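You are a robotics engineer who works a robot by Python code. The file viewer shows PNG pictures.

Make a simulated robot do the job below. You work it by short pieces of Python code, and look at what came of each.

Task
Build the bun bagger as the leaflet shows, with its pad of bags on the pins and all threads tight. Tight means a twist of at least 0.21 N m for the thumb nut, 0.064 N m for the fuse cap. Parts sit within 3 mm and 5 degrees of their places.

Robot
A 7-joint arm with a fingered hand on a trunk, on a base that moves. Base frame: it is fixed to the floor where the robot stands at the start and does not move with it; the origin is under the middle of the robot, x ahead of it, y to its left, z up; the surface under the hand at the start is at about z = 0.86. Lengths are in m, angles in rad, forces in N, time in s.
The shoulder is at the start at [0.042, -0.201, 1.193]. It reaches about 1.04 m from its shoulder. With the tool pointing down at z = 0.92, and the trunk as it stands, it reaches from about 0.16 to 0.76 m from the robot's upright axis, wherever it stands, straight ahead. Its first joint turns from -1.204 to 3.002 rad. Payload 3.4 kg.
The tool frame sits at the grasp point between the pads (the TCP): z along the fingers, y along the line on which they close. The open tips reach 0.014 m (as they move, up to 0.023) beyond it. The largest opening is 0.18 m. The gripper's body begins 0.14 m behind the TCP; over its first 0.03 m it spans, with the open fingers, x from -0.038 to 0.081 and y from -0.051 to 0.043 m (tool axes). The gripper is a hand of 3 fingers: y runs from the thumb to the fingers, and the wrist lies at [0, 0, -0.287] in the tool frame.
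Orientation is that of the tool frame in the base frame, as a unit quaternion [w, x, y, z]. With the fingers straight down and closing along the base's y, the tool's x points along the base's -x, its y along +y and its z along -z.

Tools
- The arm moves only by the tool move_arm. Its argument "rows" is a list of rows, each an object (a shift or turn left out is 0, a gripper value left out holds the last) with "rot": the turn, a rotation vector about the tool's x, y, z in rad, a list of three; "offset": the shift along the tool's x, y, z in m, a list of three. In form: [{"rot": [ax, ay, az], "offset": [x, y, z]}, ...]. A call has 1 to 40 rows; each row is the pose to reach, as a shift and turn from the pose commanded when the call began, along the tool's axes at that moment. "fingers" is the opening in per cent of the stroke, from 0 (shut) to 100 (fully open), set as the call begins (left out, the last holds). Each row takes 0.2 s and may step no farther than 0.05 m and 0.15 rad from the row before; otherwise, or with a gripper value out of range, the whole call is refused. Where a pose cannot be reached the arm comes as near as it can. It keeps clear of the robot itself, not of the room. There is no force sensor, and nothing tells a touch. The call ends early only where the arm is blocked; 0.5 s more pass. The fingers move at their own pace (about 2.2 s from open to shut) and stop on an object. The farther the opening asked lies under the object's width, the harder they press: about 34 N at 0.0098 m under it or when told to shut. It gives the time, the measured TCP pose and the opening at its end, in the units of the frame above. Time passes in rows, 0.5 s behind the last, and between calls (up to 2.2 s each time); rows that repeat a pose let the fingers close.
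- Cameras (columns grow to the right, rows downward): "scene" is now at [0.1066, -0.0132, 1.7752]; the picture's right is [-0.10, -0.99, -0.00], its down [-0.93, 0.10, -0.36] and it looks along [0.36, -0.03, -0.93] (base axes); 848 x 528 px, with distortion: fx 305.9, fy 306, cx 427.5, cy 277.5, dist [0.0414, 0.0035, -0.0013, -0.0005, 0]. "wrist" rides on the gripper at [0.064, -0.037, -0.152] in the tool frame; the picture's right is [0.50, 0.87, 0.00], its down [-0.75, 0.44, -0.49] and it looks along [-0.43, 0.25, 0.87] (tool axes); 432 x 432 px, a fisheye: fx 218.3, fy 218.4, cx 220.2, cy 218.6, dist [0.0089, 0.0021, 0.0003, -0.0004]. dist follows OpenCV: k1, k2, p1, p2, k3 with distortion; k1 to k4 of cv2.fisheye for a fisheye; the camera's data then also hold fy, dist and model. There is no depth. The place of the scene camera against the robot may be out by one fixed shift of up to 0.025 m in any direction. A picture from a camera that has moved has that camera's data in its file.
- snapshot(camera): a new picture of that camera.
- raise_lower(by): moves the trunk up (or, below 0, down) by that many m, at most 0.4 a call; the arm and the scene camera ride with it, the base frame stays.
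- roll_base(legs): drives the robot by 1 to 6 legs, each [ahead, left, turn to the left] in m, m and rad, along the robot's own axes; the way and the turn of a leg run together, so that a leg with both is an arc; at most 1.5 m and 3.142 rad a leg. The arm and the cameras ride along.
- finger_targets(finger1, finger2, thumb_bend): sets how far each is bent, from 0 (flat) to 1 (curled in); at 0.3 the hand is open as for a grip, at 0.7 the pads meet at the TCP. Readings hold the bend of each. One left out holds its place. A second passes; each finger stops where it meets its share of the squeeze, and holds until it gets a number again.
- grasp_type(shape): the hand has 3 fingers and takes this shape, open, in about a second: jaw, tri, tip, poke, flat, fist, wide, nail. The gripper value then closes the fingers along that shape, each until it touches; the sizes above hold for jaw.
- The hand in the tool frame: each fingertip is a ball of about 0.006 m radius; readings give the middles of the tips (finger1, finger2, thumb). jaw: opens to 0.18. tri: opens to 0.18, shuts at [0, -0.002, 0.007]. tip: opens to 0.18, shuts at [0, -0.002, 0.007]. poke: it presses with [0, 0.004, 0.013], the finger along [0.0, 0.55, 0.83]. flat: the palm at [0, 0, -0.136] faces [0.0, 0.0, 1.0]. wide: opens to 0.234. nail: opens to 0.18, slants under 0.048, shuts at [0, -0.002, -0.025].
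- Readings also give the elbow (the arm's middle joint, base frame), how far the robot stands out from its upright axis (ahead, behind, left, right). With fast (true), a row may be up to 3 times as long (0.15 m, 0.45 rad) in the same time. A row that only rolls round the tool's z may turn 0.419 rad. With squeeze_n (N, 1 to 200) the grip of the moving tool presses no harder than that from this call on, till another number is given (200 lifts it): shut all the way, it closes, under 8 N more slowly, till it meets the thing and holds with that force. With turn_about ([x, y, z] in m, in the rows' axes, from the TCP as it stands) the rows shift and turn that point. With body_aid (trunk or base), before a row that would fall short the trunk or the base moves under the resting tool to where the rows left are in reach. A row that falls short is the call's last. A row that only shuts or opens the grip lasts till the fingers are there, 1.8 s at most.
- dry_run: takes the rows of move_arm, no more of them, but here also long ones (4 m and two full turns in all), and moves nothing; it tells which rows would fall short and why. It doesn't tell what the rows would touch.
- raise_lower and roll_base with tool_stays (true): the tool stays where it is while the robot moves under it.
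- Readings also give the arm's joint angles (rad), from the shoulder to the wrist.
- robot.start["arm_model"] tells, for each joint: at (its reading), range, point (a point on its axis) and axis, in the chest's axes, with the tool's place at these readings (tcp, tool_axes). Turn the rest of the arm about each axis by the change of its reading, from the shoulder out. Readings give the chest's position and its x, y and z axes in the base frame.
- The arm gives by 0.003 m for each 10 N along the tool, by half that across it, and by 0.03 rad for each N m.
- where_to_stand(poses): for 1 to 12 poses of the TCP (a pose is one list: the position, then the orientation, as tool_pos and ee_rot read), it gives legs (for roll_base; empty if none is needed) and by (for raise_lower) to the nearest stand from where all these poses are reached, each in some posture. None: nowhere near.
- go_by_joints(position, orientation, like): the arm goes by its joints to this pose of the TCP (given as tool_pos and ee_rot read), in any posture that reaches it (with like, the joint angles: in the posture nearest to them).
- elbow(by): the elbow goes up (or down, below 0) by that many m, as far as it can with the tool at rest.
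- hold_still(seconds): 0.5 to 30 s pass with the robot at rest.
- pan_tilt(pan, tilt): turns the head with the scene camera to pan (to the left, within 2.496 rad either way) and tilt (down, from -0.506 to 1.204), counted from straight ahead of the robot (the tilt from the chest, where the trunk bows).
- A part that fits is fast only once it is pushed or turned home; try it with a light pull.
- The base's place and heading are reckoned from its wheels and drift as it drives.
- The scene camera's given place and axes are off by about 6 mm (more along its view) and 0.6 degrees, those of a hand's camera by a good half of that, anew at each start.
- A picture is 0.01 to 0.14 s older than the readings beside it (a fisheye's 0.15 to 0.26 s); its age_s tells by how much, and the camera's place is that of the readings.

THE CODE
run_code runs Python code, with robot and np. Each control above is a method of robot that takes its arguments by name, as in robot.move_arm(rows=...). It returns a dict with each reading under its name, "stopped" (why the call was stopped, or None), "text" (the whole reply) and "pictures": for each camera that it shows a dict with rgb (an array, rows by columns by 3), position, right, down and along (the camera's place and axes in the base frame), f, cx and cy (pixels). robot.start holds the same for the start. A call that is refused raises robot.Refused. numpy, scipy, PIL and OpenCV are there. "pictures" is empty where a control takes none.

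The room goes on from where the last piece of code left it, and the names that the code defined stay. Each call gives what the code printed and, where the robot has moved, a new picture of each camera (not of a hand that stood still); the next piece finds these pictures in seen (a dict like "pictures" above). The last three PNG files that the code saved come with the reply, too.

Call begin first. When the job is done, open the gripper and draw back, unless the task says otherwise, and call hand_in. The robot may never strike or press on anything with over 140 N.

Request:
begin()

```text
The code runs in /workdir/runs/start0.
clock: 0.0
tool_pos: [0.4357, -0.0863, 1.1296]
ee_rot: [-0.001, -0.001, 1.0, 0.001]
width: 0.1799
shape: jaw
bend: [0.3, 0.3, 0.3]
fingertips: [[0.0827, 0.0474, 0.0064], [-0.0834, 0.0481, 0.0067], [0.0001, -0.0952, 0.0067]]
joint angles: [1.812, 0.606, -1.182, 1.782, -1.314, 2.011, 2.831]
elbow: [0.3674, -0.3955, 1.2618]
trunk travel left (down, up): [-0.3, 0.242]
robot x, y, heading: [-0.0025, -0.0031, 0.0]
stands out: [0.549, 0.255, 0.236, 0.48]
chest position: [0.0254, -0.0046, 1.1937]
chest axes: [[0.9972, 0.0003, -0.0754], [0.0, 1.0, 0.0036], [0.0754, -0.0036, 0.9972]]
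head pan, tilt: [-0.101, 1.201]
at 0 s; pictures: scene, wrist
```

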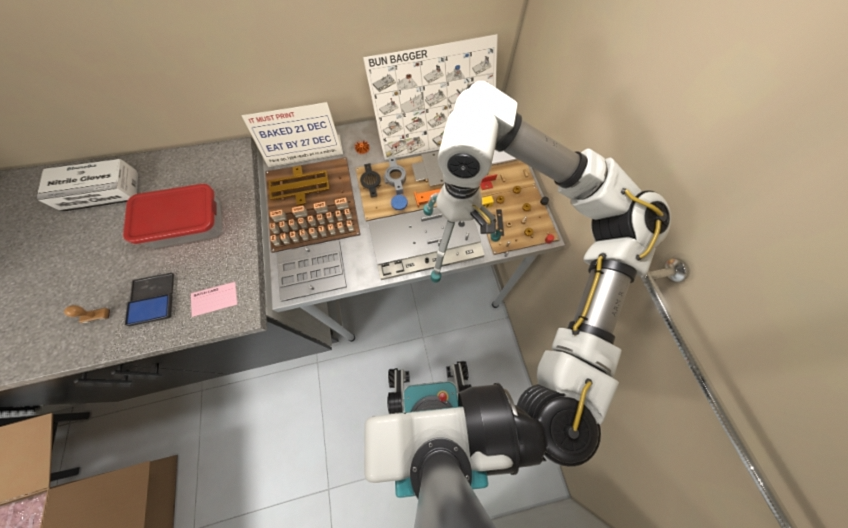

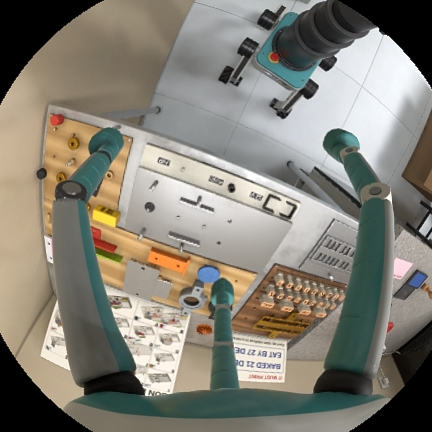

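```python
import cv2, json, time
from PIL import Image
print(robot.start.keys())
print(robot.start['arm_model'])
for k,p in robot.start['pictures'].items():
    print(k,{a:b for a,b in p.items() if a!='rgb'})
def crop(rgb,x0,y0,x1,y1,s,name):
    im=Image.fromarray(np.asarray(rgb).astype(np.uint8)).crop((x0,y0,x1,y1)).resize((int((x1-x0)*s),int((y1-y0)*s)),Image.LANCZOS)
    im.save(name)
crop(robot.start['pictures']['scene']['rgb'],230,20,580,320,4,'a.png')
crop(robot.start['pictures']['wrist']['rgb'],0,0,432,432,3,'b.png')
```

```text
dict_keys(['stopped', 'text', 'clock', 'tool_pos', 'ee_rot', 'width', 'shape', 'bend', 'fingertips', 'joint angles', 'elbow', 'trunk travel left (down, up)', 'robot x, y, heading', 'stands out', 'chest position', 'chest axes', 'head pan, tilt', 'pictures', 'arm_model'])
{'at': [1.81235, 0.60511, -1.18089, 1.78146, -1.31441, 2.01062, 2.83162], 'range': [[-1.15192, 2.96706], [-0.40143, 2.56563], [-2.56563, 2.56563], [0.03491, 2.51327], [-2.86234, 2.86234], [-2.00713, 2.00713], [-3.00197, 3.00197]], 'point': [[0.0159, -0.1218, 0.0008], [0.0159, -0.1967, 0.0011], [0.108, -0.2623, 0.0244], [0.3363, -0.3909, 0.0945], [0.3917, -0.3054, 0.1542], [0.3873, -0.0764, 0.2556], [0.3916, -0.0767, 0.2007]], 'axis': [[-0.0003, -1.0, 0.0036], [0.2426, -0.0035, -0.9701], [0.7978, -0.5683, 0.2015], [-0.4341, -0.3094, 0.846], [0.2425, 0.8644, 0.4406], [-0.9493, 0.305, -0.0759], [0.0777, -0.0062, -0.997]], 'slides': [False, False, False, False, False, False, False], 'tcp': [0.4096, -0.0782, -0.0308], 'tool_axes': [[-0.997, -0.0001, -0.0777], [0.0004, 1.0, -0.0062], [0.0777, -0.0062, -0.997]]}
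scene {'position': array([ 0.1066, -0.0132,  1.7752]), 'right': array([-0.1016, -0.9948, -0.0032]), 'down': array([-0.9284,  0.0959, -0.3589]), 'along': array([ 0.3573, -0.0335, -0.9334]), 'f': 305.9, 'cx': 427.5, 'cy': 277.5, 'fy': 306.0, 'dist': array([ 0.0414,  0.0035, -0.0013, -0.0005,  0.    ]), 'model': 'radial', 'age_s': 0.103}
wrist {'position': array([ 0.3719, -0.1214,  1.2809]), 'right': array([-4.989e-01,  8.666e-01, -2.000e-04]), 'down': array([0.7544, 0.4345, 0.492 ]), 'along': array([ 0.4264,  0.2453, -0.8705]), 'f': 218.3, 'cx': 220.2, 'cy': 218.6, 'fy': 218.4, 'dist': array([ 0.0089,  0.0021,  0.0003, -0.0004]), 'model': 'fisheye', 'age_s': 0.192}
at 0 s; pictures: a.png, b.png
```

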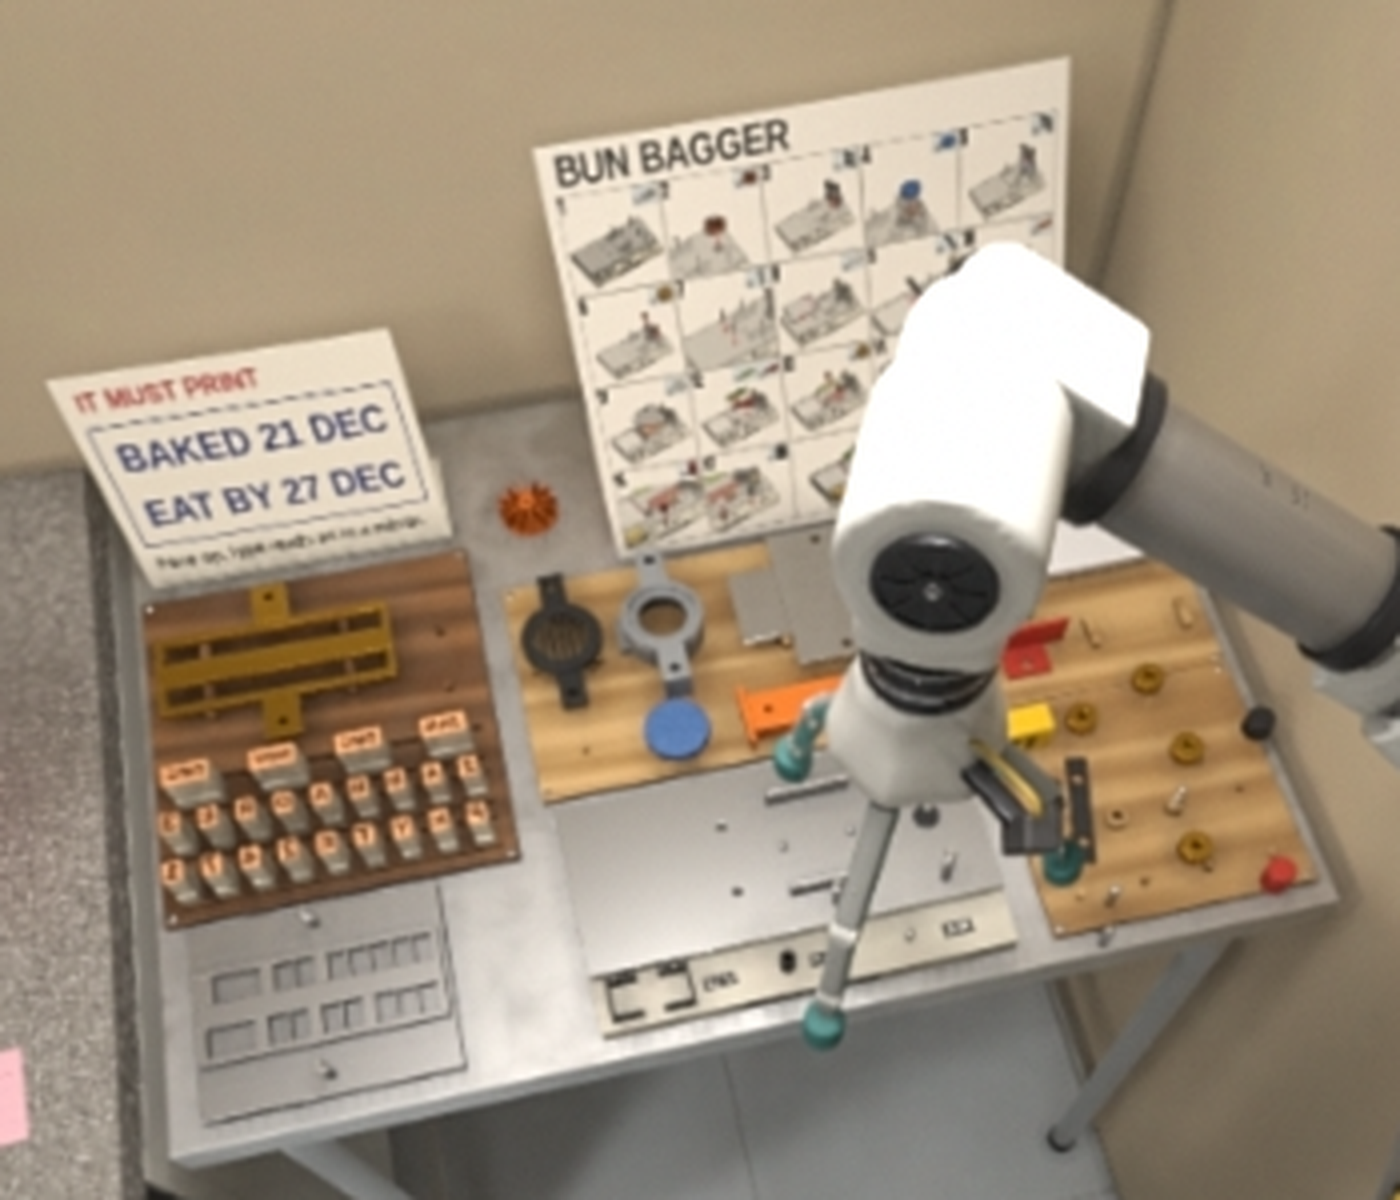

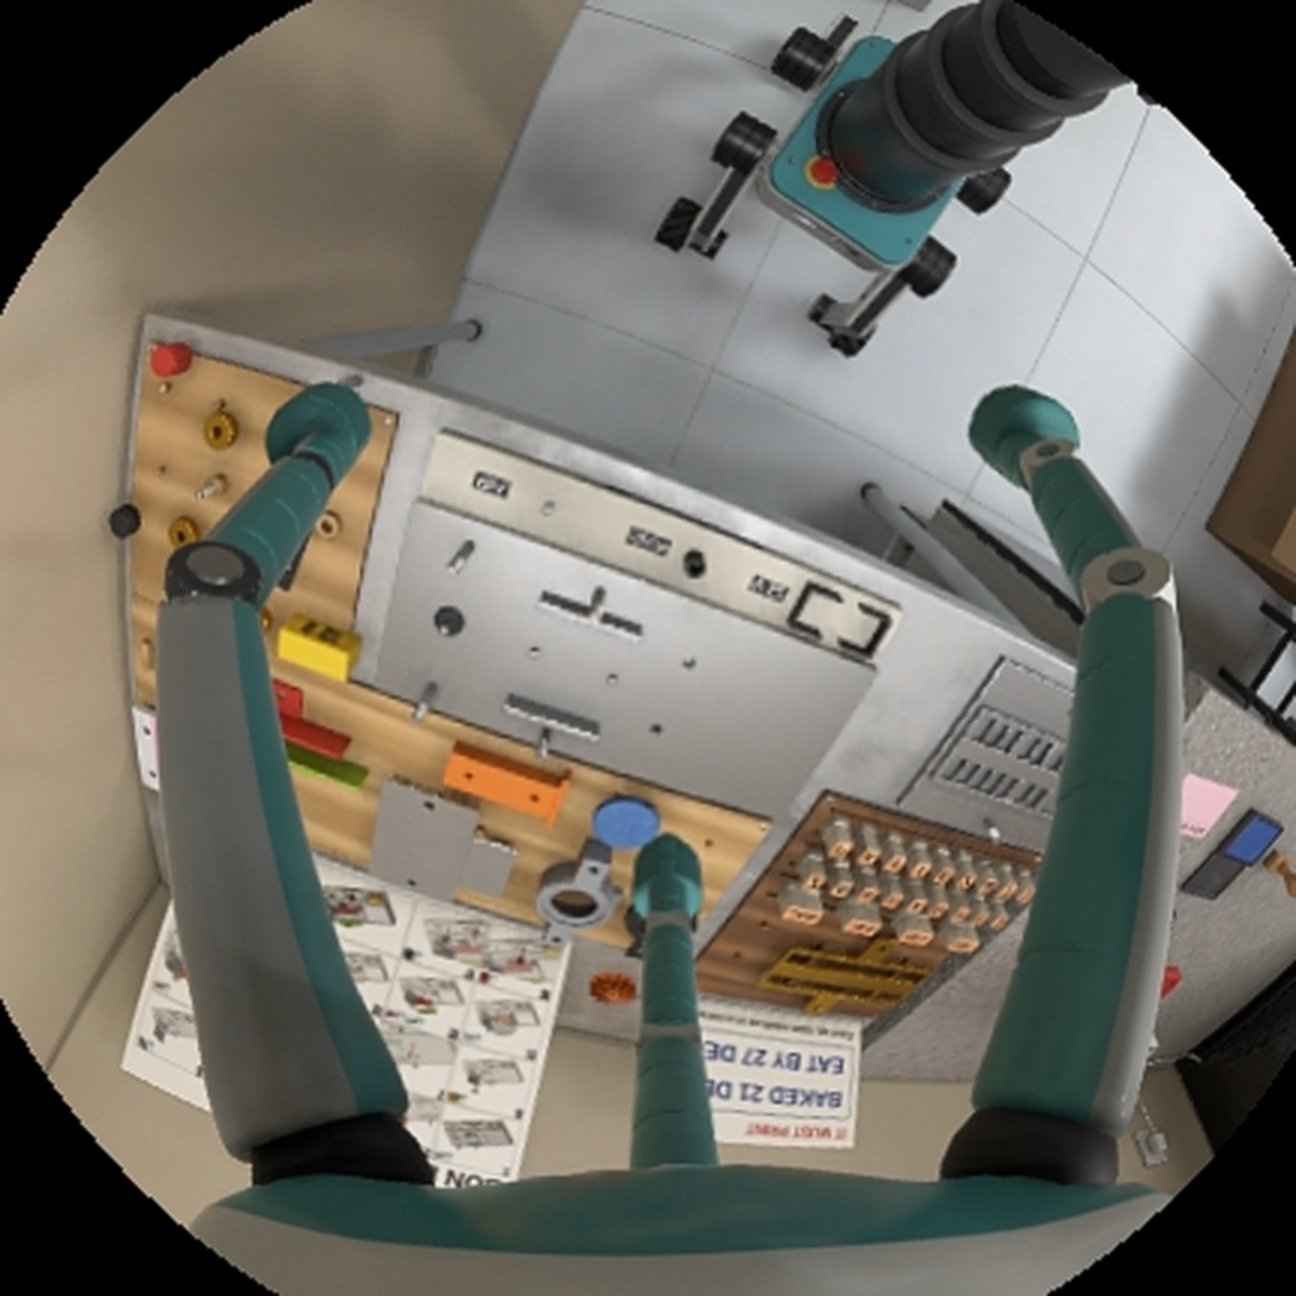

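```python
src = r'''
import cv2, json, time, pickle, os
import numpy as np
from PIL import Image, ImageDraw
from scipy.spatial.transform import Rotation as Rot
from scipy.optimize import least_squares
np.set_printoptions(precision=4,suppress=True,linewidth=160)
def q2R(q): return Rot.from_quat([q[1],q[2],q[3],q[0]]).as_matrix()
def R2q(R):
    q=Rot.from_matrix(R).as_quat(); return [float(q[3]),float(q[0]),float(q[1]),float(q[2])]
def rv(v): return Rot.from_rotvec(np.array(v,float)).as_matrix()
def Rz(d): return rv([0,0,np.radians(d)])
def Ry(d): return rv([0,np.radians(d),0])
def Rx(d): return rv([np.radians(d),0,0])
def unit(v): v=np.array(v,float); return v/np.linalg.norm(v)
RD=np.diag([-1.,1,-1])
def down(yaw): return Rz(yaw)@RD
def camR(p):
    M=np.array([p['right'],p['down'],p['along']],float).T
    u,s,vt=np.linalg.svd(M); return u@vt
def Kof(p): return np.array([[p['f'],0,p['cx']],[0,p.get('fy',p['f']),p['cy']],[0,0,1.]])
def proj(p,P):
    P=np.array(P,float); sh=P.shape[:-1]; X=(P.reshape(-1,3)-p['position'])@camR(p)
    d=p['dist']
    if p['model']=='fisheye':
        r=np.hypot(X[:,0],X[:,1])+1e-12; th=np.arctan2(r,X[:,2]); t2=th*th
        td=th*(1+d[0]*t2+d[1]*t2**2+d[2]*t2**3+d[3]*t2**4)
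        x=X[:,0]/r*td; y=X[:,1]/r*td
    else:
        z=np.maximum(X[:,2],1e-6); a=X[:,0]/z; b=X[:,1]/z; r2=a*a+b*b
        k=1+d[0]*r2+d[1]*r2**2+d[4]*r2**3
        x=a*k+2*d[2]*a*b+d[3]*(r2+2*a*a); y=b*k+d[2]*(r2+2*b*b)+2*d[3]*a*b
    return np.stack([p['f']*x+p['cx'],p['fy']*y+p['cy']],-1).reshape(sh+(2,))
def ray(p,uv):
    uv=np.array(uv,float); sh=uv.shape[:-1]; uv=uv.reshape(-1,2); d=p['dist']
    if p['model']=='fisheye':
        x=(uv[:,0]-p['cx'])/p['f']; y=(uv[:,1]-p['cy'])/p['fy']; td=np.hypot(x,y)+1e-12; th=td.copy()
        for i in range(10):
            t2=th*th; th=td/(1+d[0]*t2+d[1]*t2**2+d[2]*t2**3+d[3]*t2**4)
        X=np.stack([x/td*np.sin(th),y/td*np.sin(th),np.cos(th)],-1)
    else:
        n=cv2.undistortPoints(uv.reshape(-1,1,2),Kof(p),np.array(d,float)).reshape(-1,2)
        X=np.c_[n,np.ones(len(n))]; X/=np.linalg.norm(X,axis=1)[:,None]
    return (X@camR(p).T).reshape(sh+(3,))
def onz(p,uv,z):
    r=ray(p,uv); t=(z-p['position'][2])/r[...,2]; return p['position']+r*t[...,None]
def tri(obs):
    A=np.zeros((3,3)); b=np.zeros(3)
    for p,uv in obs:
        r=ray(p,uv); M=np.eye(3)-np.outer(r,r); A+=M; b+=M@p['position']
    X=np.linalg.solve(A,b)
    return X,[float(np.round(np.linalg.norm(proj(p,X)-np.array(uv)),2)) for p,uv in obs]
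def crop(rgb,x0,y0,x1,y1,s,name=None):
    if isinstance(rgb,dict): rgb=rgb['rgb']
    im=Image.fromarray(np.asarray(rgb).astype(np.uint8)).crop((x0,y0,x1,y1)).resize((int((x1-x0)*s),int((y1-y0)*s)),Image.LANCZOS)
    if name: im.save(name)
    return np.array(im)
def planeview(p,O,ex,ey,w,h,res):
    # picture of the plane O+u*ex+v*ey, u in 0..w (right), v in 0..h (down)
    u=(np.arange(int(round(w/res)))+.5)*res; v=(np.arange(int(round(h/res)))+.5)*res
    P=np.array(O,float)+u[None,:,None]*np.array(ex,float)+v[:,None,None]*np.array(ey,float)
    m=proj(p,P).astype(np.float32)
    return cv2.remap(np.asarray(p['rgb']),m[...,0],m[...,1],cv2.INTER_CUBIC)
def save(a,name): Image.fromarray(np.clip(a,0,255).astype(np.uint8)).save(name)
'''
open('/workdir/lib1.py','w').write(src); exec(src)
S0=robot.start['pictures']['scene']; W0=robot.start['pictures']['wrist']
def sc(u,v): return (230+u/4-.375,20+v/4-.375)
def wr(u,v): return (u/3-.33,v/3-.33)
for n,a,b in [('table near right',(1338,900),(146,312)),('red knob',(1278,872),(170,357)),('blue',(678,728),(625,820)),('orange',(530,508),(612,986)),('leaf top right',(1070,58),(122,1068)),('leaf bottom left',(622,556),(573,935)),('base corner',(605,1035),(903,603)),('base c2',(1017,943),(441,432))]:
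    print(n,tri([(S0,sc(*a)),(W0,wr(*b))]))
```

```text
table near right (array([ 0.5371, -0.5259,  0.8168]), [2.53, 3.39])
red knob (array([ 0.5597, -0.4732,  0.8328]), [3.0, 4.15])
blue (array([0.6973, 0.0253, 0.921 ]), [3.31, 4.57])
orange (array([0.9733, 0.1486, 0.8833]), [3.57, 3.68])
leaf top right (array([ 1.1557, -0.3281,  1.119 ]), [3.83, 3.61])
leaf bottom left (array([0.9091, 0.0691, 0.8824]), [4.24, 4.71])
base corner (array([0.4409, 0.0932, 0.9234]), [1.11, 1.74])
base c2 (array([ 0.4669, -0.2003,  0.9714]), [3.76, 7.05])
at 0 s; pictures: none, as the robot has not moved
```

```python
for n,a,b in [('table near right',(1338,900),(146,312)),('red knob',(1278,872),(170,357)),('blue',(678,728),(625,820)),('orange',(530,508),(612,986)),('leaf bottom left',(622,556),(573,935)),('base corner',(605,1035),(903,603)),('base c2',(1017,943),(441,432)),('table near left',(172,1162),(1180,720))]:
    print(n,onz(S0,sc(*a),0.86),onz(W0,wr(*b),0.86))
for n,a in [('leaf TL',(535,148)),('leaf TR',(1070,58))]:
    for z in (1.1,1.15,1.2,1.25): print(n,onz(S0,sc(*a),z))
for n,a in [('wall floor corner',(500,298)),('wall floor2',(570,495))]:
    print(n,onz(S0,a,0.0))
print(onz(S0,sc(1125,390),.86),onz(S0,sc(430,420),.86))
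def topview(p,x0,x1,y0,y1,z,res):
    return planeview(p,[x1,y1,z],[0,-1,0],[-1,0,0],y1-y0,x1-x0,res)
save(topview(S0,0.3,1.1,-0.6,0.6,0.86,0.001),'a.png')
```

```text
table near right [ 0.5261 -0.5076  0.86  ] [ 0.5142 -0.4825  0.86  ]
red knob [ 0.557  -0.4652  0.86  ] [ 0.5389 -0.4455  0.86  ]
blue [0.7525 0.0244 0.86  ] [0.7372 0.0516 0.86  ]
orange [1.0106 0.1464 0.86  ] [0.9902 0.1675 0.86  ]
leaf bottom left [0.9459 0.063  0.86  ] [0.9191 0.085  0.86  ]
base corner [0.4693 0.1027 0.86  ] [0.4496 0.1289 0.86  ]
base c2 [ 0.5154 -0.2384  0.86  ] [ 0.5031 -0.2141  0.86  ]
table near left [0.3991 0.4347 0.86  ] [0.3806 0.4867 0.86  ]
leaf TL [1.13   0.0882 1.1   ]
leaf TL [1.0542 0.0807 1.15  ]
leaf TL [0.9784 0.0732 1.2   ]
leaf TL [0.9026 0.0657 1.25  ]
leaf TR [ 1.1864 -0.3498  1.1   ]
leaf TR [ 1.1065 -0.3249  1.15  ]
leaf TR [ 1.0265 -0.3     1.2   ]
leaf TR [ 0.9465 -0.275   1.25  ]
wall floor corner [ 0.609  -0.4993  0.    ]
wall floor2 [-0.3909 -0.6407  0.    ]
[ 1.0947 -0.441   0.86  ] [1.1274 0.2393 0.86  ]
at 0 s; pictures: a.png
```

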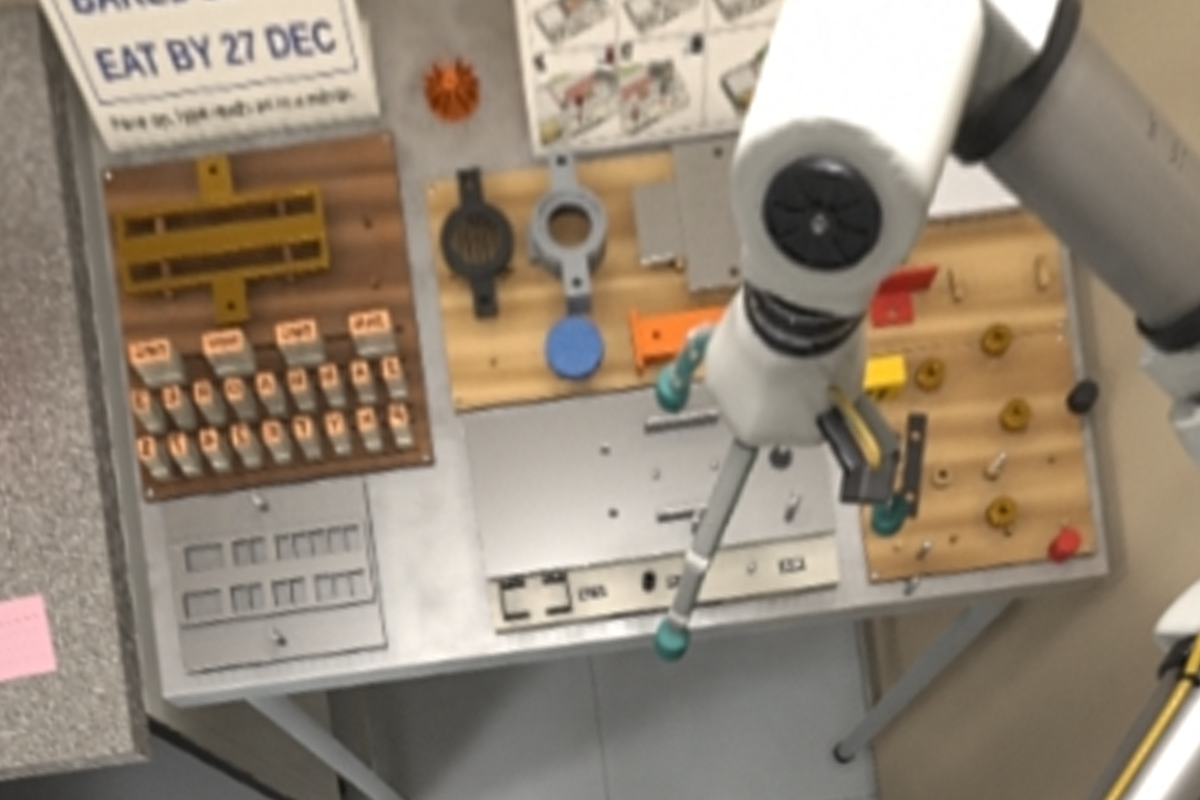

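```python
r=robot.pan_tilt(pan=-0.9,tilt=0.9); print(r['text']); print(r.keys())
A1=r['pictures'].get('scene') or robot.snapshot(camera='scene')['pictures']['scene']
save(A1['rgb'],'a.png')
r=robot.pan_tilt(pan=0.9,tilt=1.0)
A2=r['pictures'].get('scene') or robot.snapshot(camera='scene')['pictures']['scene']
save(A2['rgb'],'b.png')
r=robot.pan_tilt(pan=0.0,tilt=0.8)
```

```text
clock: 1.5
tool_pos: [0.436, -0.0864, 1.1296]
ee_rot: [-0.001, -0.001, 1.0, 0.001]
width: 0.1799
shape: jaw
bend: [0.3, 0.3, 0.3]
fingertips: [[0.0827, 0.0474, 0.0064], [-0.0834, 0.0481, 0.0067], [0.0001, -0.0952, 0.0067]]
joint angles: [1.812, 0.606, -1.182, 1.78, -1.314, 2.011, 2.829]
elbow: [0.3667, -0.3952, 1.2578]
trunk travel left (down, up): [-0.3, 0.242]
robot x, y, heading: [-0.0025, -0.0031, 0.0]
stands out: [0.549, 0.255, 0.236, 0.48]
chest position: [0.0254, -0.0046, 1.1937]
chest axes: [[0.9972, 0.0003, -0.0754], [0.0, 1.0, 0.0036], [0.0754, -0.0036, 0.9972]]
head pan, tilt: [-0.899, 0.902]
dict_keys(['stopped', 'text', 'clock', 'tool_pos', 'ee_rot', 'width', 'shape', 'bend', 'fingertips', 'joint angles', 'elbow', 'trunk travel left (down, up)', 'robot x, y, heading', 'stands out', 'chest position', 'chest axes', 'head pan, tilt', 'pictures'])
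at 5 s; pictures: scene, wrist, a.png, b.png
```

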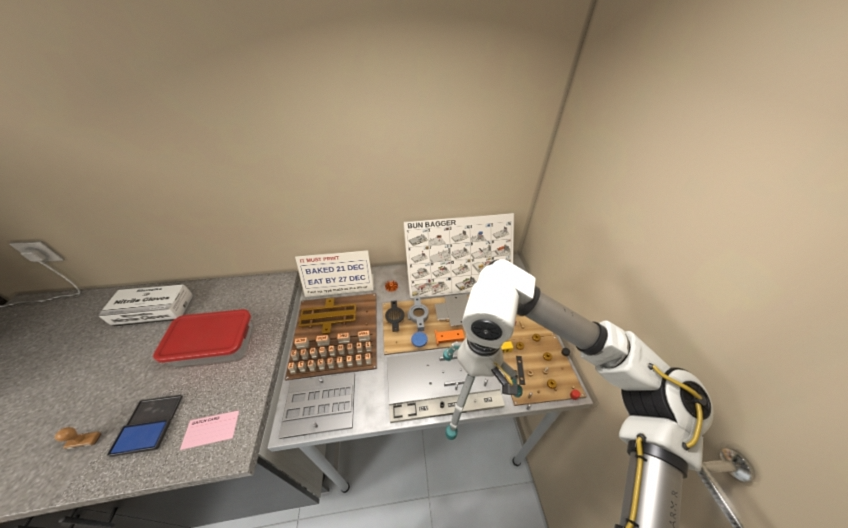

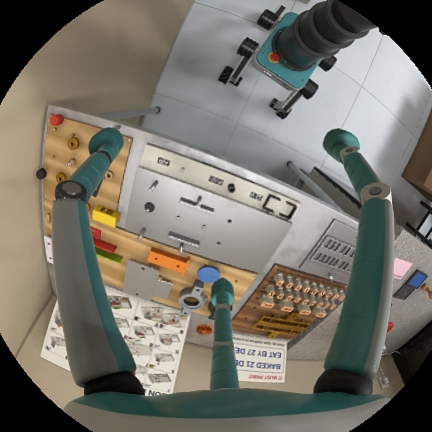

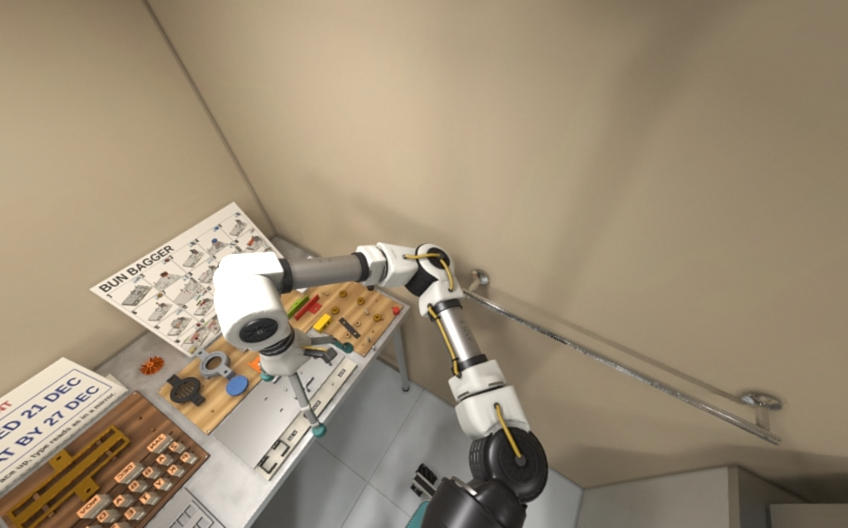

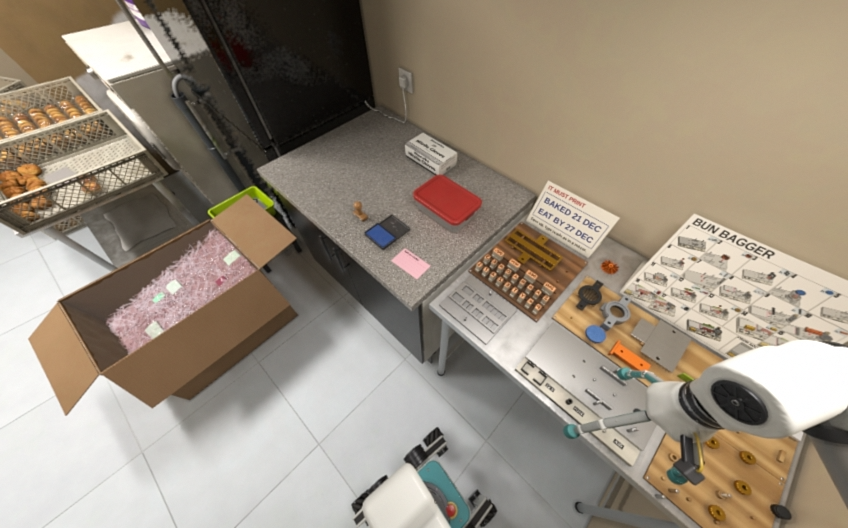

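```python
def gridtop(p,x0,x1,y0,y1,z,res,step):
    im=topview(p,x0,x1,y0,y1,z,res).copy()
    for x in np.arange(np.ceil(x0/step)*step,x1,step):
        v=int((x1-x)/res); cv2.line(im,(0,v),(im.shape[1],v),(0,255,255),1); cv2.putText(im,'%.2f'%x,(2,v-2),0,0.4,(255,0,0),1)
    for y in np.arange(np.ceil(y0/step)*step,y1,step):
        u=int((y1-y)/res); cv2.line(im,(u,0),(u,im.shape[0]),(0,255,255),1); cv2.putText(im,'%.2f'%y,(u+2,12),0,0.4,(255,0,0),1)
    return im
save(np.hstack([gridtop(S0,-0.5,1.1,-0.8,1.0,0,0.0025,0.2),gridtop(A2,-0.5,1.1,-0.8,1.0,0,0.0025,0.2)]),'a.png')
print(tri([(S0,(678,268)),(A1,(480,277))]))
```

```text
(array([ 0.2953, -0.5375,  1.1899]), [1.6, 1.27])
at 5 s; pictures: a.png
```

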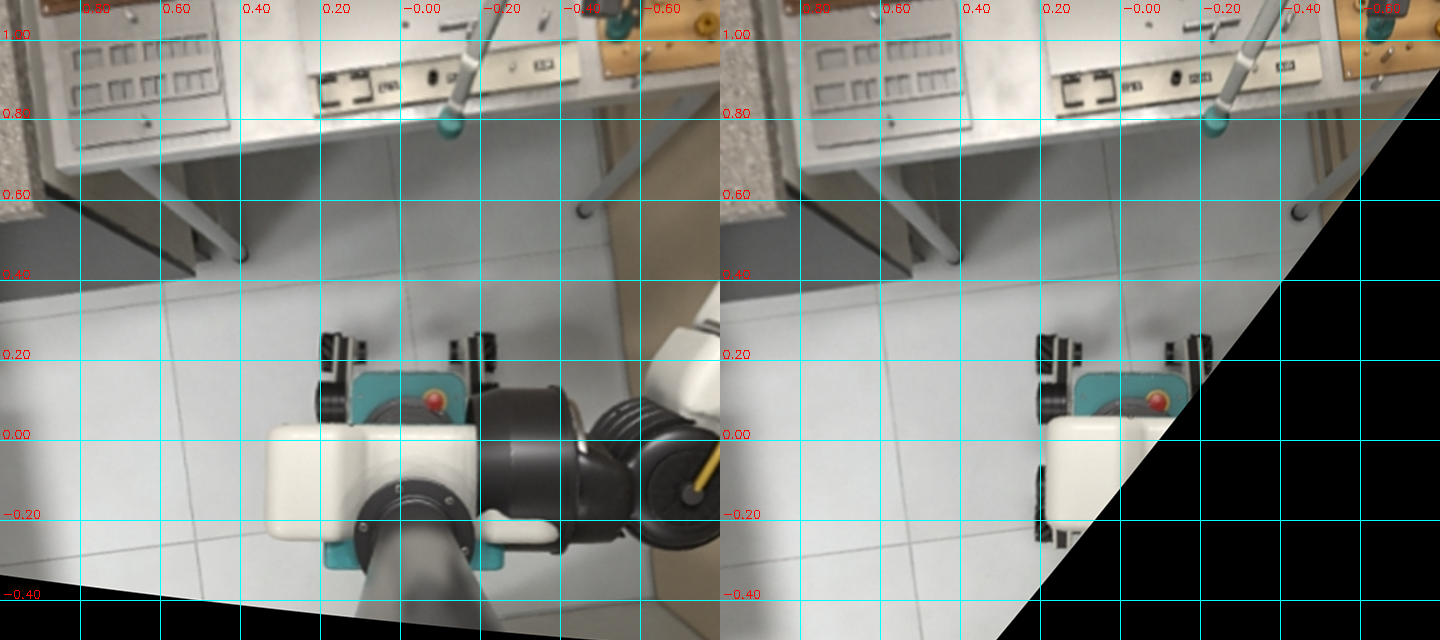

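```python
r=robot.roll_base(legs=[[0,0.075,0],[0,0,0.134],[0.19,-0.02,0]]); print(r['text'])
r=robot.pan_tilt(pan=-0.1,tilt=1.0)
```

```text
clock: 9.1
tool_pos: [0.6416, 0.0166, 1.1262]
ee_rot: [-0.003, -0.063, 0.998, 0.013]
width: 0.1799
shape: jaw
bend: [0.3, 0.3, 0.3]
fingertips: [[0.0827, 0.0474, 0.0064], [-0.0834, 0.0481, 0.0067], [0.0001, -0.0952, 0.0067]]
joint angles: [1.81, 0.607, -1.182, 1.78, -1.314, 2.011, 2.833]
elbow: [0.6087, -0.2708, 1.2577]
trunk travel left (down, up): [-0.3, 0.242]
robot x, y, heading: [0.1976, 0.0738, 0.128]
stands out: [0.55, 0.289, 0.263, 0.512]
chest position: [0.2249, 0.0434, 1.1927]
chest axes: [[0.9885, 0.1312, -0.0752], [-0.1293, 0.9912, 0.0284], [0.0783, -0.0183, 0.9968]]
head pan, tilt: [0.002, 0.801]
at 10 s; pictures: scene, wrist
```

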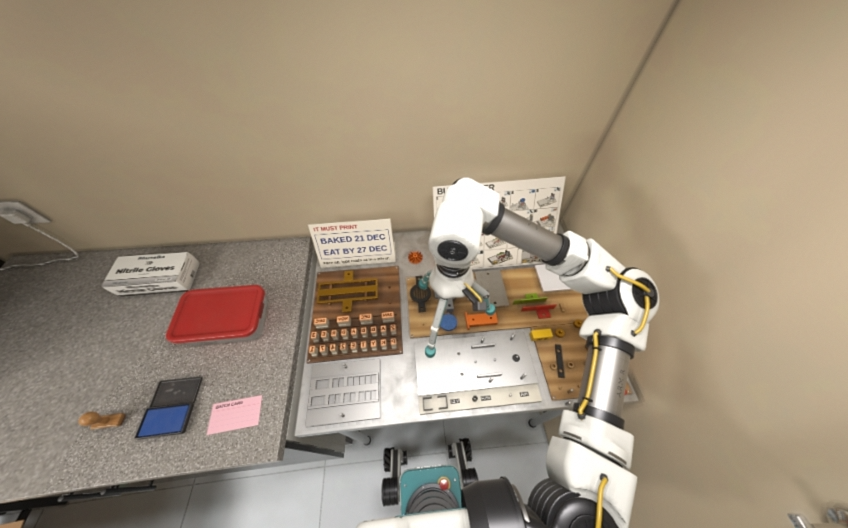

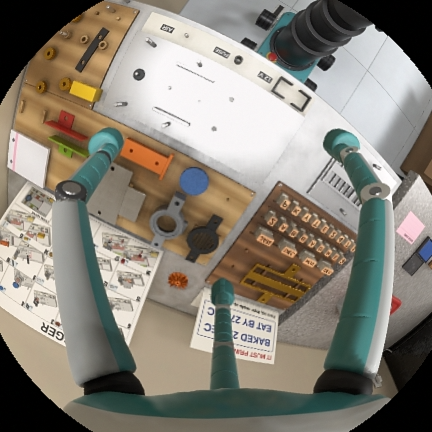

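```python
src = r'''
class St: pass
ST=St(); ST.r=None; ST.log=[]
def upd(r):
    ST.r=r; ST.p=np.array(r['tool_pos'],float); ST.R=q2R(r['ee_rot']); ST.q=np.array(r['joint angles'],float)
    if r.get('stopped'): print('STOPPED:',r['stopped'])
    return r
def show():
    r=ST.r; print('p',ST.p,'z',ST.R[:,2].round(3),'y',ST.R[:,1].round(3),'w',r['width'],'q',ST.q,'elb',r['elbow'],'trunk',r['trunk travel left (down, up)'],'t',r['clock'])
def mkrows(poses,p0,R0):
    return [{'offset':(R0.T@(np.array(p)-p0)).tolist(),'rot':Rot.from_matrix(R0.T@R).as_rotvec().tolist()} for p,R in poses]
def interp(p0,R0,p1,R1,step=0.04,rstep=0.12,nmin=1):
    w=Rot.from_matrix(R0.T@R1).as_rotvec()
    n=max(nmin,int(np.ceil(np.linalg.norm(p1-p0)/step-1e-9)),int(np.ceil(np.linalg.norm(w)/rstep-1e-9)))
    return [(p0+(p1-p0)*k/n,R0@rv(w*k/n)) for k in range(1,n+1)]
def runposes(poses,p0,R0,**kw):
    while poses:
        ch=poses[:40]; poses=poses[40:]
        r=upd(robot.move_arm(rows=mkrows(ch,p0,R0),**kw))
        if r.get('stopped'): return r
        p0,R0=ch[-1]
    return r
def goto(p=None,R=None,step=0.04,rstep=0.12,fix=0,**kw):
    p=ST.p.copy() if p is None else np.array(p,float); R=ST.R.copy() if R is None else R
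    r=runposes(interp(ST.p,ST.R,p,R,step,rstep),ST.p,ST.R,**kw)
    for i in range(fix):
        if r.get('stopped'): break
        e=np.linalg.norm(p-ST.p); a=np.linalg.norm(Rot.from_matrix(ST.R.T@R).as_rotvec())
        if (e<0.0003 and a<0.003) or e>0.02: break
        r=runposes(interp(ST.p,ST.R,p,R),ST.p,ST.R)
    e=np.linalg.norm(p-ST.p)
    if e>0.004: print('goto: off by',p-ST.p)
    return r
def dry(poses):
    r=robot.dry_run(rows=mkrows(poses,ST.p,ST.R)); return r['text']
def snap(c='wrist'):
    r=robot.snapshot(camera=c); p=dict(r['pictures'][c]); p['tp']=ST.p.copy(); p['tR']=ST.R.copy(); return p
def hold(s=0.5): return upd(robot.hold_still(seconds=s))
'''
open('/workdir/lib2.py','w').write(src); exec(src)
hold(0.5); show()
S1=snap('scene'); W1=snap('wrist')
crop(S1,400,160,660,420,4,'a.png'); crop(W1,0,0,432,432,3,'b.png')
print(S1['position'])
```

```text
p [0.6429 0.0096 1.1256] z [-0.01   0.027 -1.   ] y [-0.12   0.992  0.028] w 0.1799 q [ 1.808  0.609 -1.182  1.78  -1.312  2.009  2.836] elb [0.6098, -0.2809, 1.2601] trunk [-0.3, 0.242] t 10.8
[0.3284 0.0251 1.7894]
at 11 s; pictures: scene, wrist, a.png, b.png
```

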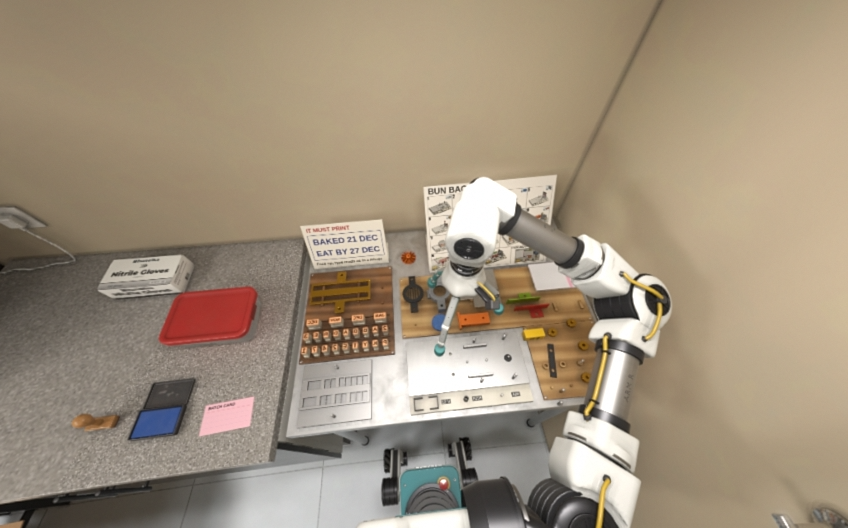

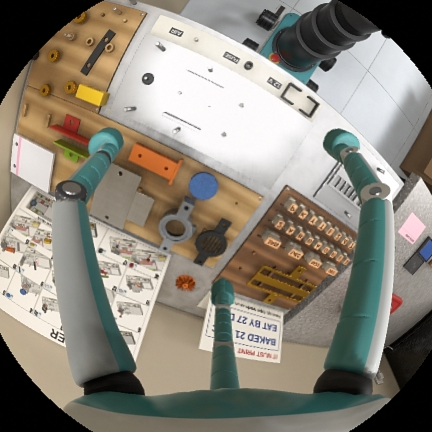

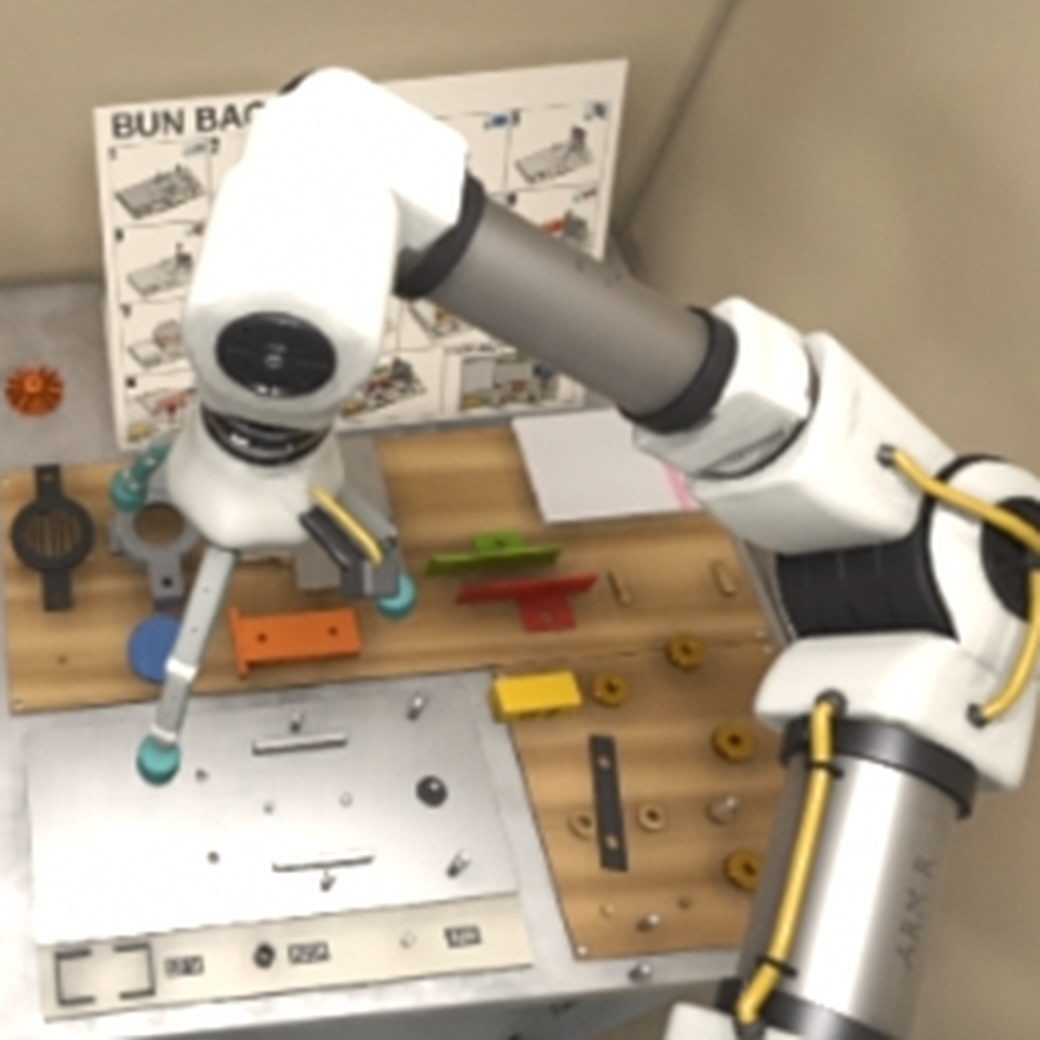

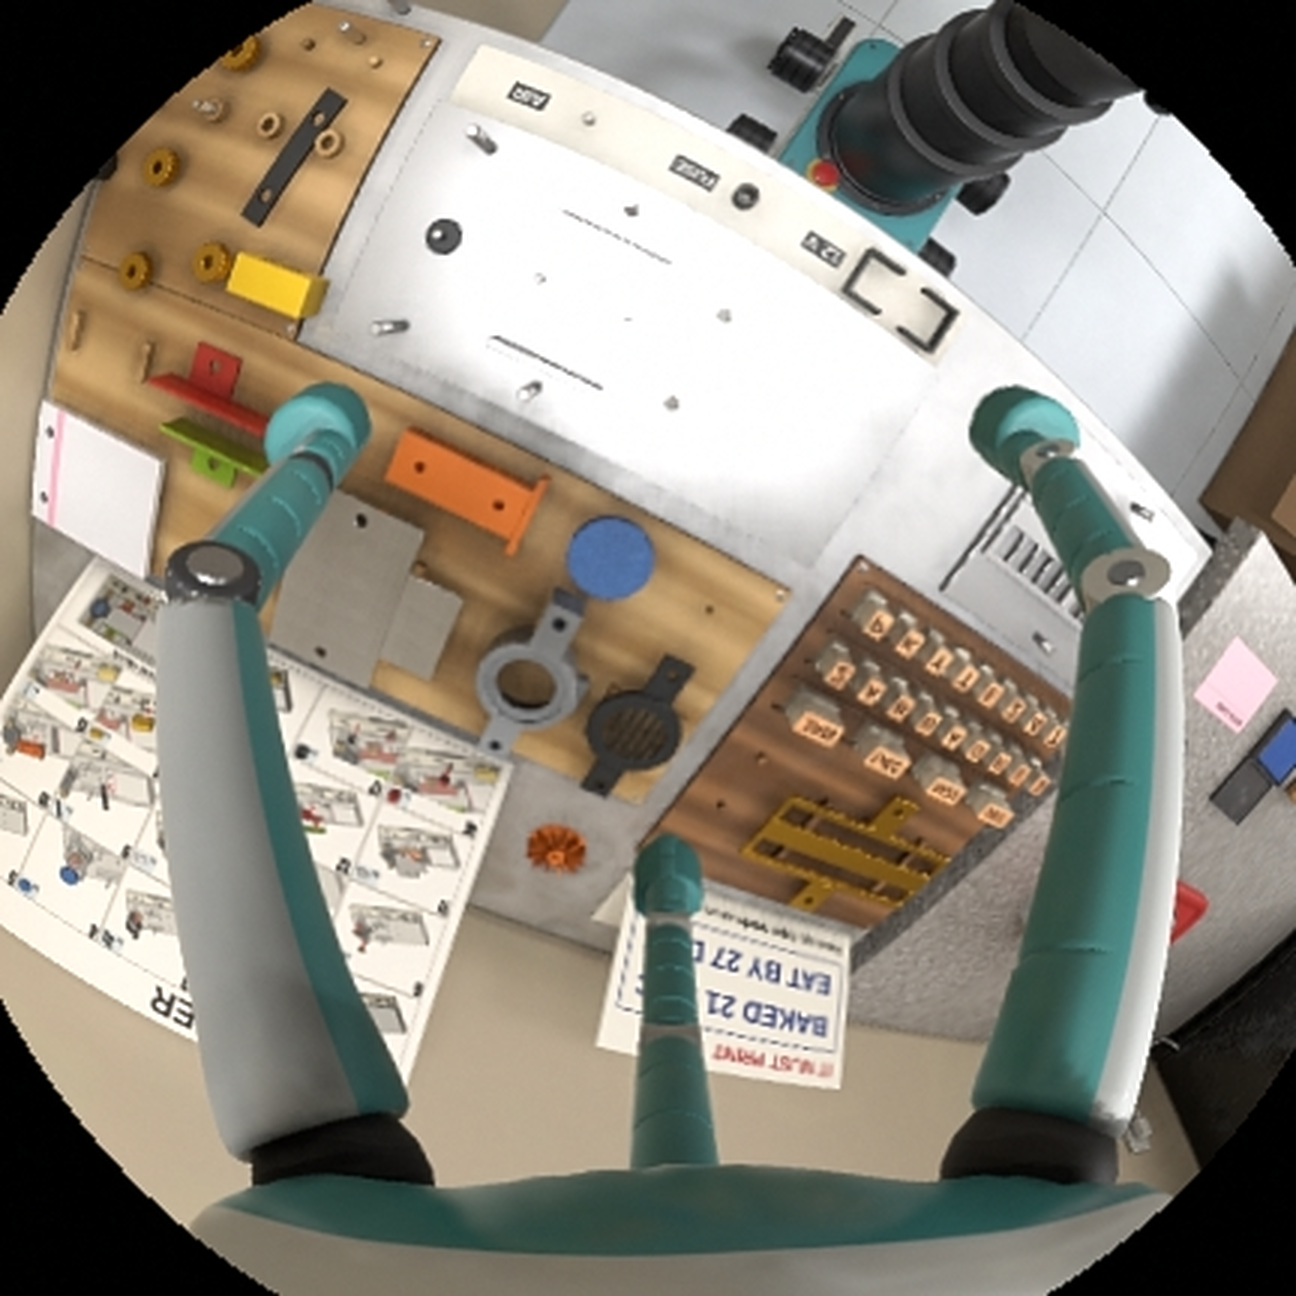

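```python
hold(3); show(); print(ST.r['chest axes'],ST.r['robot x, y, heading'])
def s1(u,v): return (400+u/4-.375,160+v/4-.375)
print('TL',tri([(S0,sc(535,148)),(S1,s1(95,107))]))
print('TR',tri([(S0,sc(1070,58)),(S1,s1(628,59)),(W0,wr(122,1068))]))
print('BL',tri([(S0,sc(622,556)),(S1,s1(120,452)),(W0,wr(573,935)),(W1,wr(515,765))]))
print('BR',onz(W1,wr(92,558),0.86))
for b in [(0,0,0),(1,1,1),(0.3,0.3,0.3)][:1]:
    r=upd(robot.finger_targets(finger1=b[0],finger2=b[1],thumb_bend=b[2])); r=hold(1); print(r['bend'],r['fingertips'])
```

```text
p [0.6388 0.0425 1.1285] z [-0.004  0.002 -1.   ] y [-0.126  0.992  0.002] w 0.1799 q [ 1.801  0.644 -1.171  1.792 -1.311  2.009  2.81 ] elb [0.6065, -0.2858, 1.2524] trunk [-0.3, 0.242] t 13.8
[[0.9888, 0.1288, -0.075], [-0.1297, 0.9915, -0.0071], [0.0734, 0.0167, 0.9972]] [0.1939, 0.0765, 0.134]
TL (array([1.0713, 0.0798, 1.1393]), [0.86, 0.83])
TR (array([ 1.1387, -0.3294,  1.1261]), [2.54, 3.97, 5.46])
BL (array([0.9119, 0.0681, 0.8826]), [3.54, 3.48, 5.47, 3.17])
BR [ 0.9811 -0.3426  0.86  ]
[0.0, 0.0, 0.04] [[0.1198, 0.069, -0.0156], [-0.12, 0.0697, -0.0161], [-0.0003, -0.1378, -0.0154]]
at 16 s; pictures: scene, wrist
```

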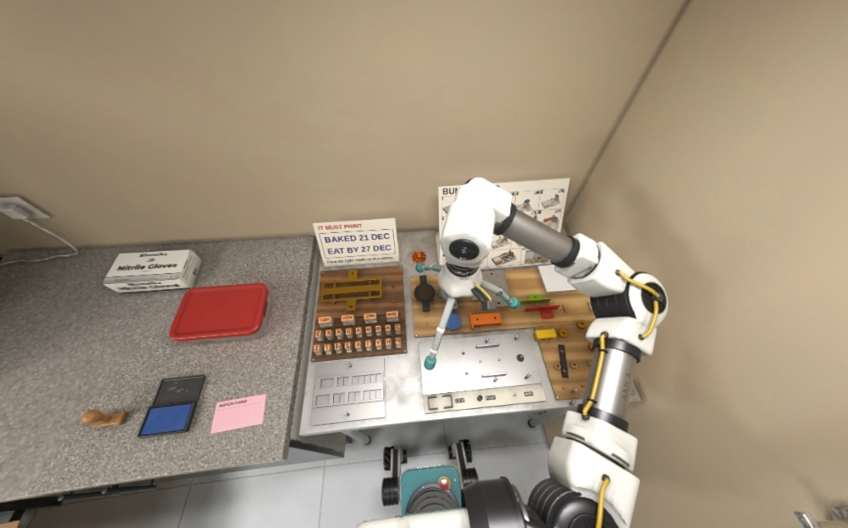

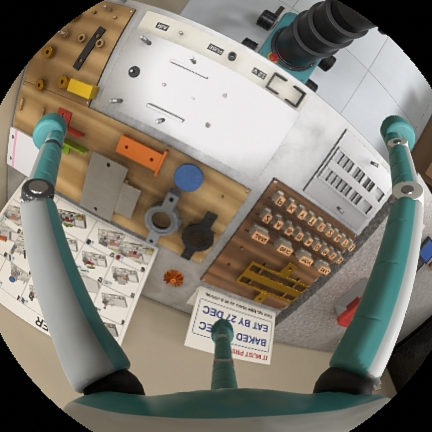

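```python
for i in range(8):
    hold(0.7); print(ST.p,ST.r['chest axes'][1],ST.r['chest position'],ST.q,ST.r['clock'])
```

```text
[0.6373 0.0571 1.129 ] [-0.1299, 0.9915, -0.0059] [0.2186, 0.0881, 1.194] [ 1.81   0.609 -1.18   1.782 -1.312  2.011  2.829] 16.9
[0.6382 0.0467 1.1289] [-0.1297, 0.9915, 0.004] [0.2198, 0.074, 1.1939] [ 1.812  0.6   -1.183  1.777 -1.312  2.011  2.836] 17.6
[0.6392 0.0353 1.1277] [-0.1294, 0.9915, 0.0107] [0.2223, 0.0621, 1.1941] [ 1.81   0.606 -1.182  1.778 -1.312  2.011  2.833] 18.3
[0.6397 0.0284 1.13  ] [-0.1293, 0.9916, 0.0104] [0.2211, 0.063, 1.193] [ 1.806  0.621 -1.176  1.784 -1.312  2.009  2.824] 19.0
[0.6403 0.0338 1.1277] [-0.1294, 0.9916, 0.0048] [0.2211, 0.069, 1.1928] [ 1.805  0.628 -1.175  1.787 -1.312  2.009  2.819] 19.7
[0.6394 0.0402 1.1286] [-0.1296, 0.9916, 0.0005] [0.2199, 0.0755, 1.1947] [ 1.806  0.627 -1.176  1.787 -1.312  2.009  2.82 ] 20.4
[0.6385 0.0455 1.1292] [-0.1297, 0.9916, 0.0004] [0.2206, 0.0771, 1.1934] [ 1.808  0.62  -1.178  1.784 -1.312  2.011  2.824] 21.1
[0.6381 0.0415 1.129 ] [-0.1296, 0.9916, 0.0031] [0.2213, 0.0727, 1.1934] [ 1.808  0.614 -1.18   1.782 -1.312  2.011  2.827] 21.8
at 22 s; pictures: scene, wrist
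```

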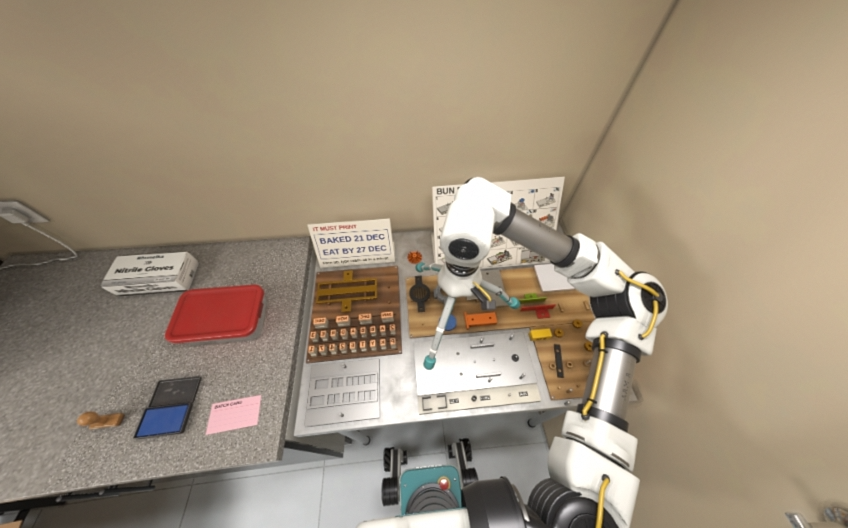

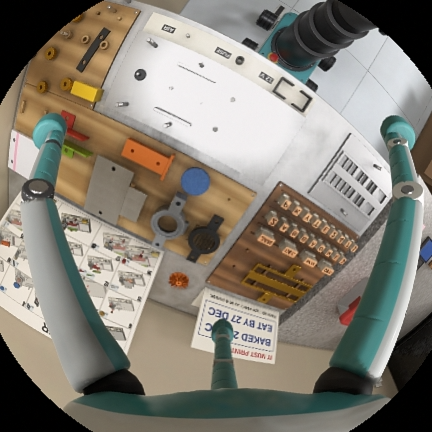

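```python
hold(10)
for i in range(8):
    hold(0.7); print(ST.p,ST.r['chest axes'][1],ST.r['chest position'],ST.q,ST.r['clock'])
```

```text
[0.6386 0.0387 1.1282] [-0.1296, 0.9916, 0.0036] [0.2206, 0.0717, 1.1928] [ 1.808  0.62  -1.178  1.784 -1.312  2.011  2.826] 32.5
[0.6386 0.0387 1.1282] [-0.1296, 0.9916, 0.0036] [0.2206, 0.0717, 1.1928] [ 1.808  0.62  -1.178  1.784 -1.312  2.011  2.826] 33.2
[0.6386 0.0387 1.1282] [-0.1296, 0.9916, 0.0036] [0.2206, 0.0717, 1.1928] [ 1.808  0.62  -1.178  1.784 -1.312  2.011  2.826] 33.9
[0.6386 0.0386 1.1282] [-0.1296, 0.9916, 0.0036] [0.2206, 0.0717, 1.1928] [ 1.808  0.62  -1.178  1.784 -1.312  2.011  2.826] 34.6
[0.6386 0.0387 1.1282] [-0.1296, 0.9916, 0.0036] [0.2206, 0.0717, 1.1928] [ 1.808  0.62  -1.178  1.784 -1.312  2.011  2.826] 35.3
[0.6386 0.0387 1.1282] [-0.1296, 0.9916, 0.0036] [0.2206, 0.0717, 1.1928] [ 1.808  0.62  -1.178  1.784 -1.312  2.011  2.826] 36.0
[0.6386 0.0386 1.1282] [-0.1296, 0.9916, 0.0036] [0.2206, 0.0717, 1.1928] [ 1.808  0.62  -1.178  1.784 -1.312  2.011  2.826] 36.7
[0.6386 0.0387 1.1282] [-0.1296, 0.9916, 0.0036] [0.2206, 0.0717, 1.1928] [ 1.808  0.62  -1.178  1.784 -1.312  2.011  2.826] 37.4
at 37 s; pictures: scene, wrist
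```

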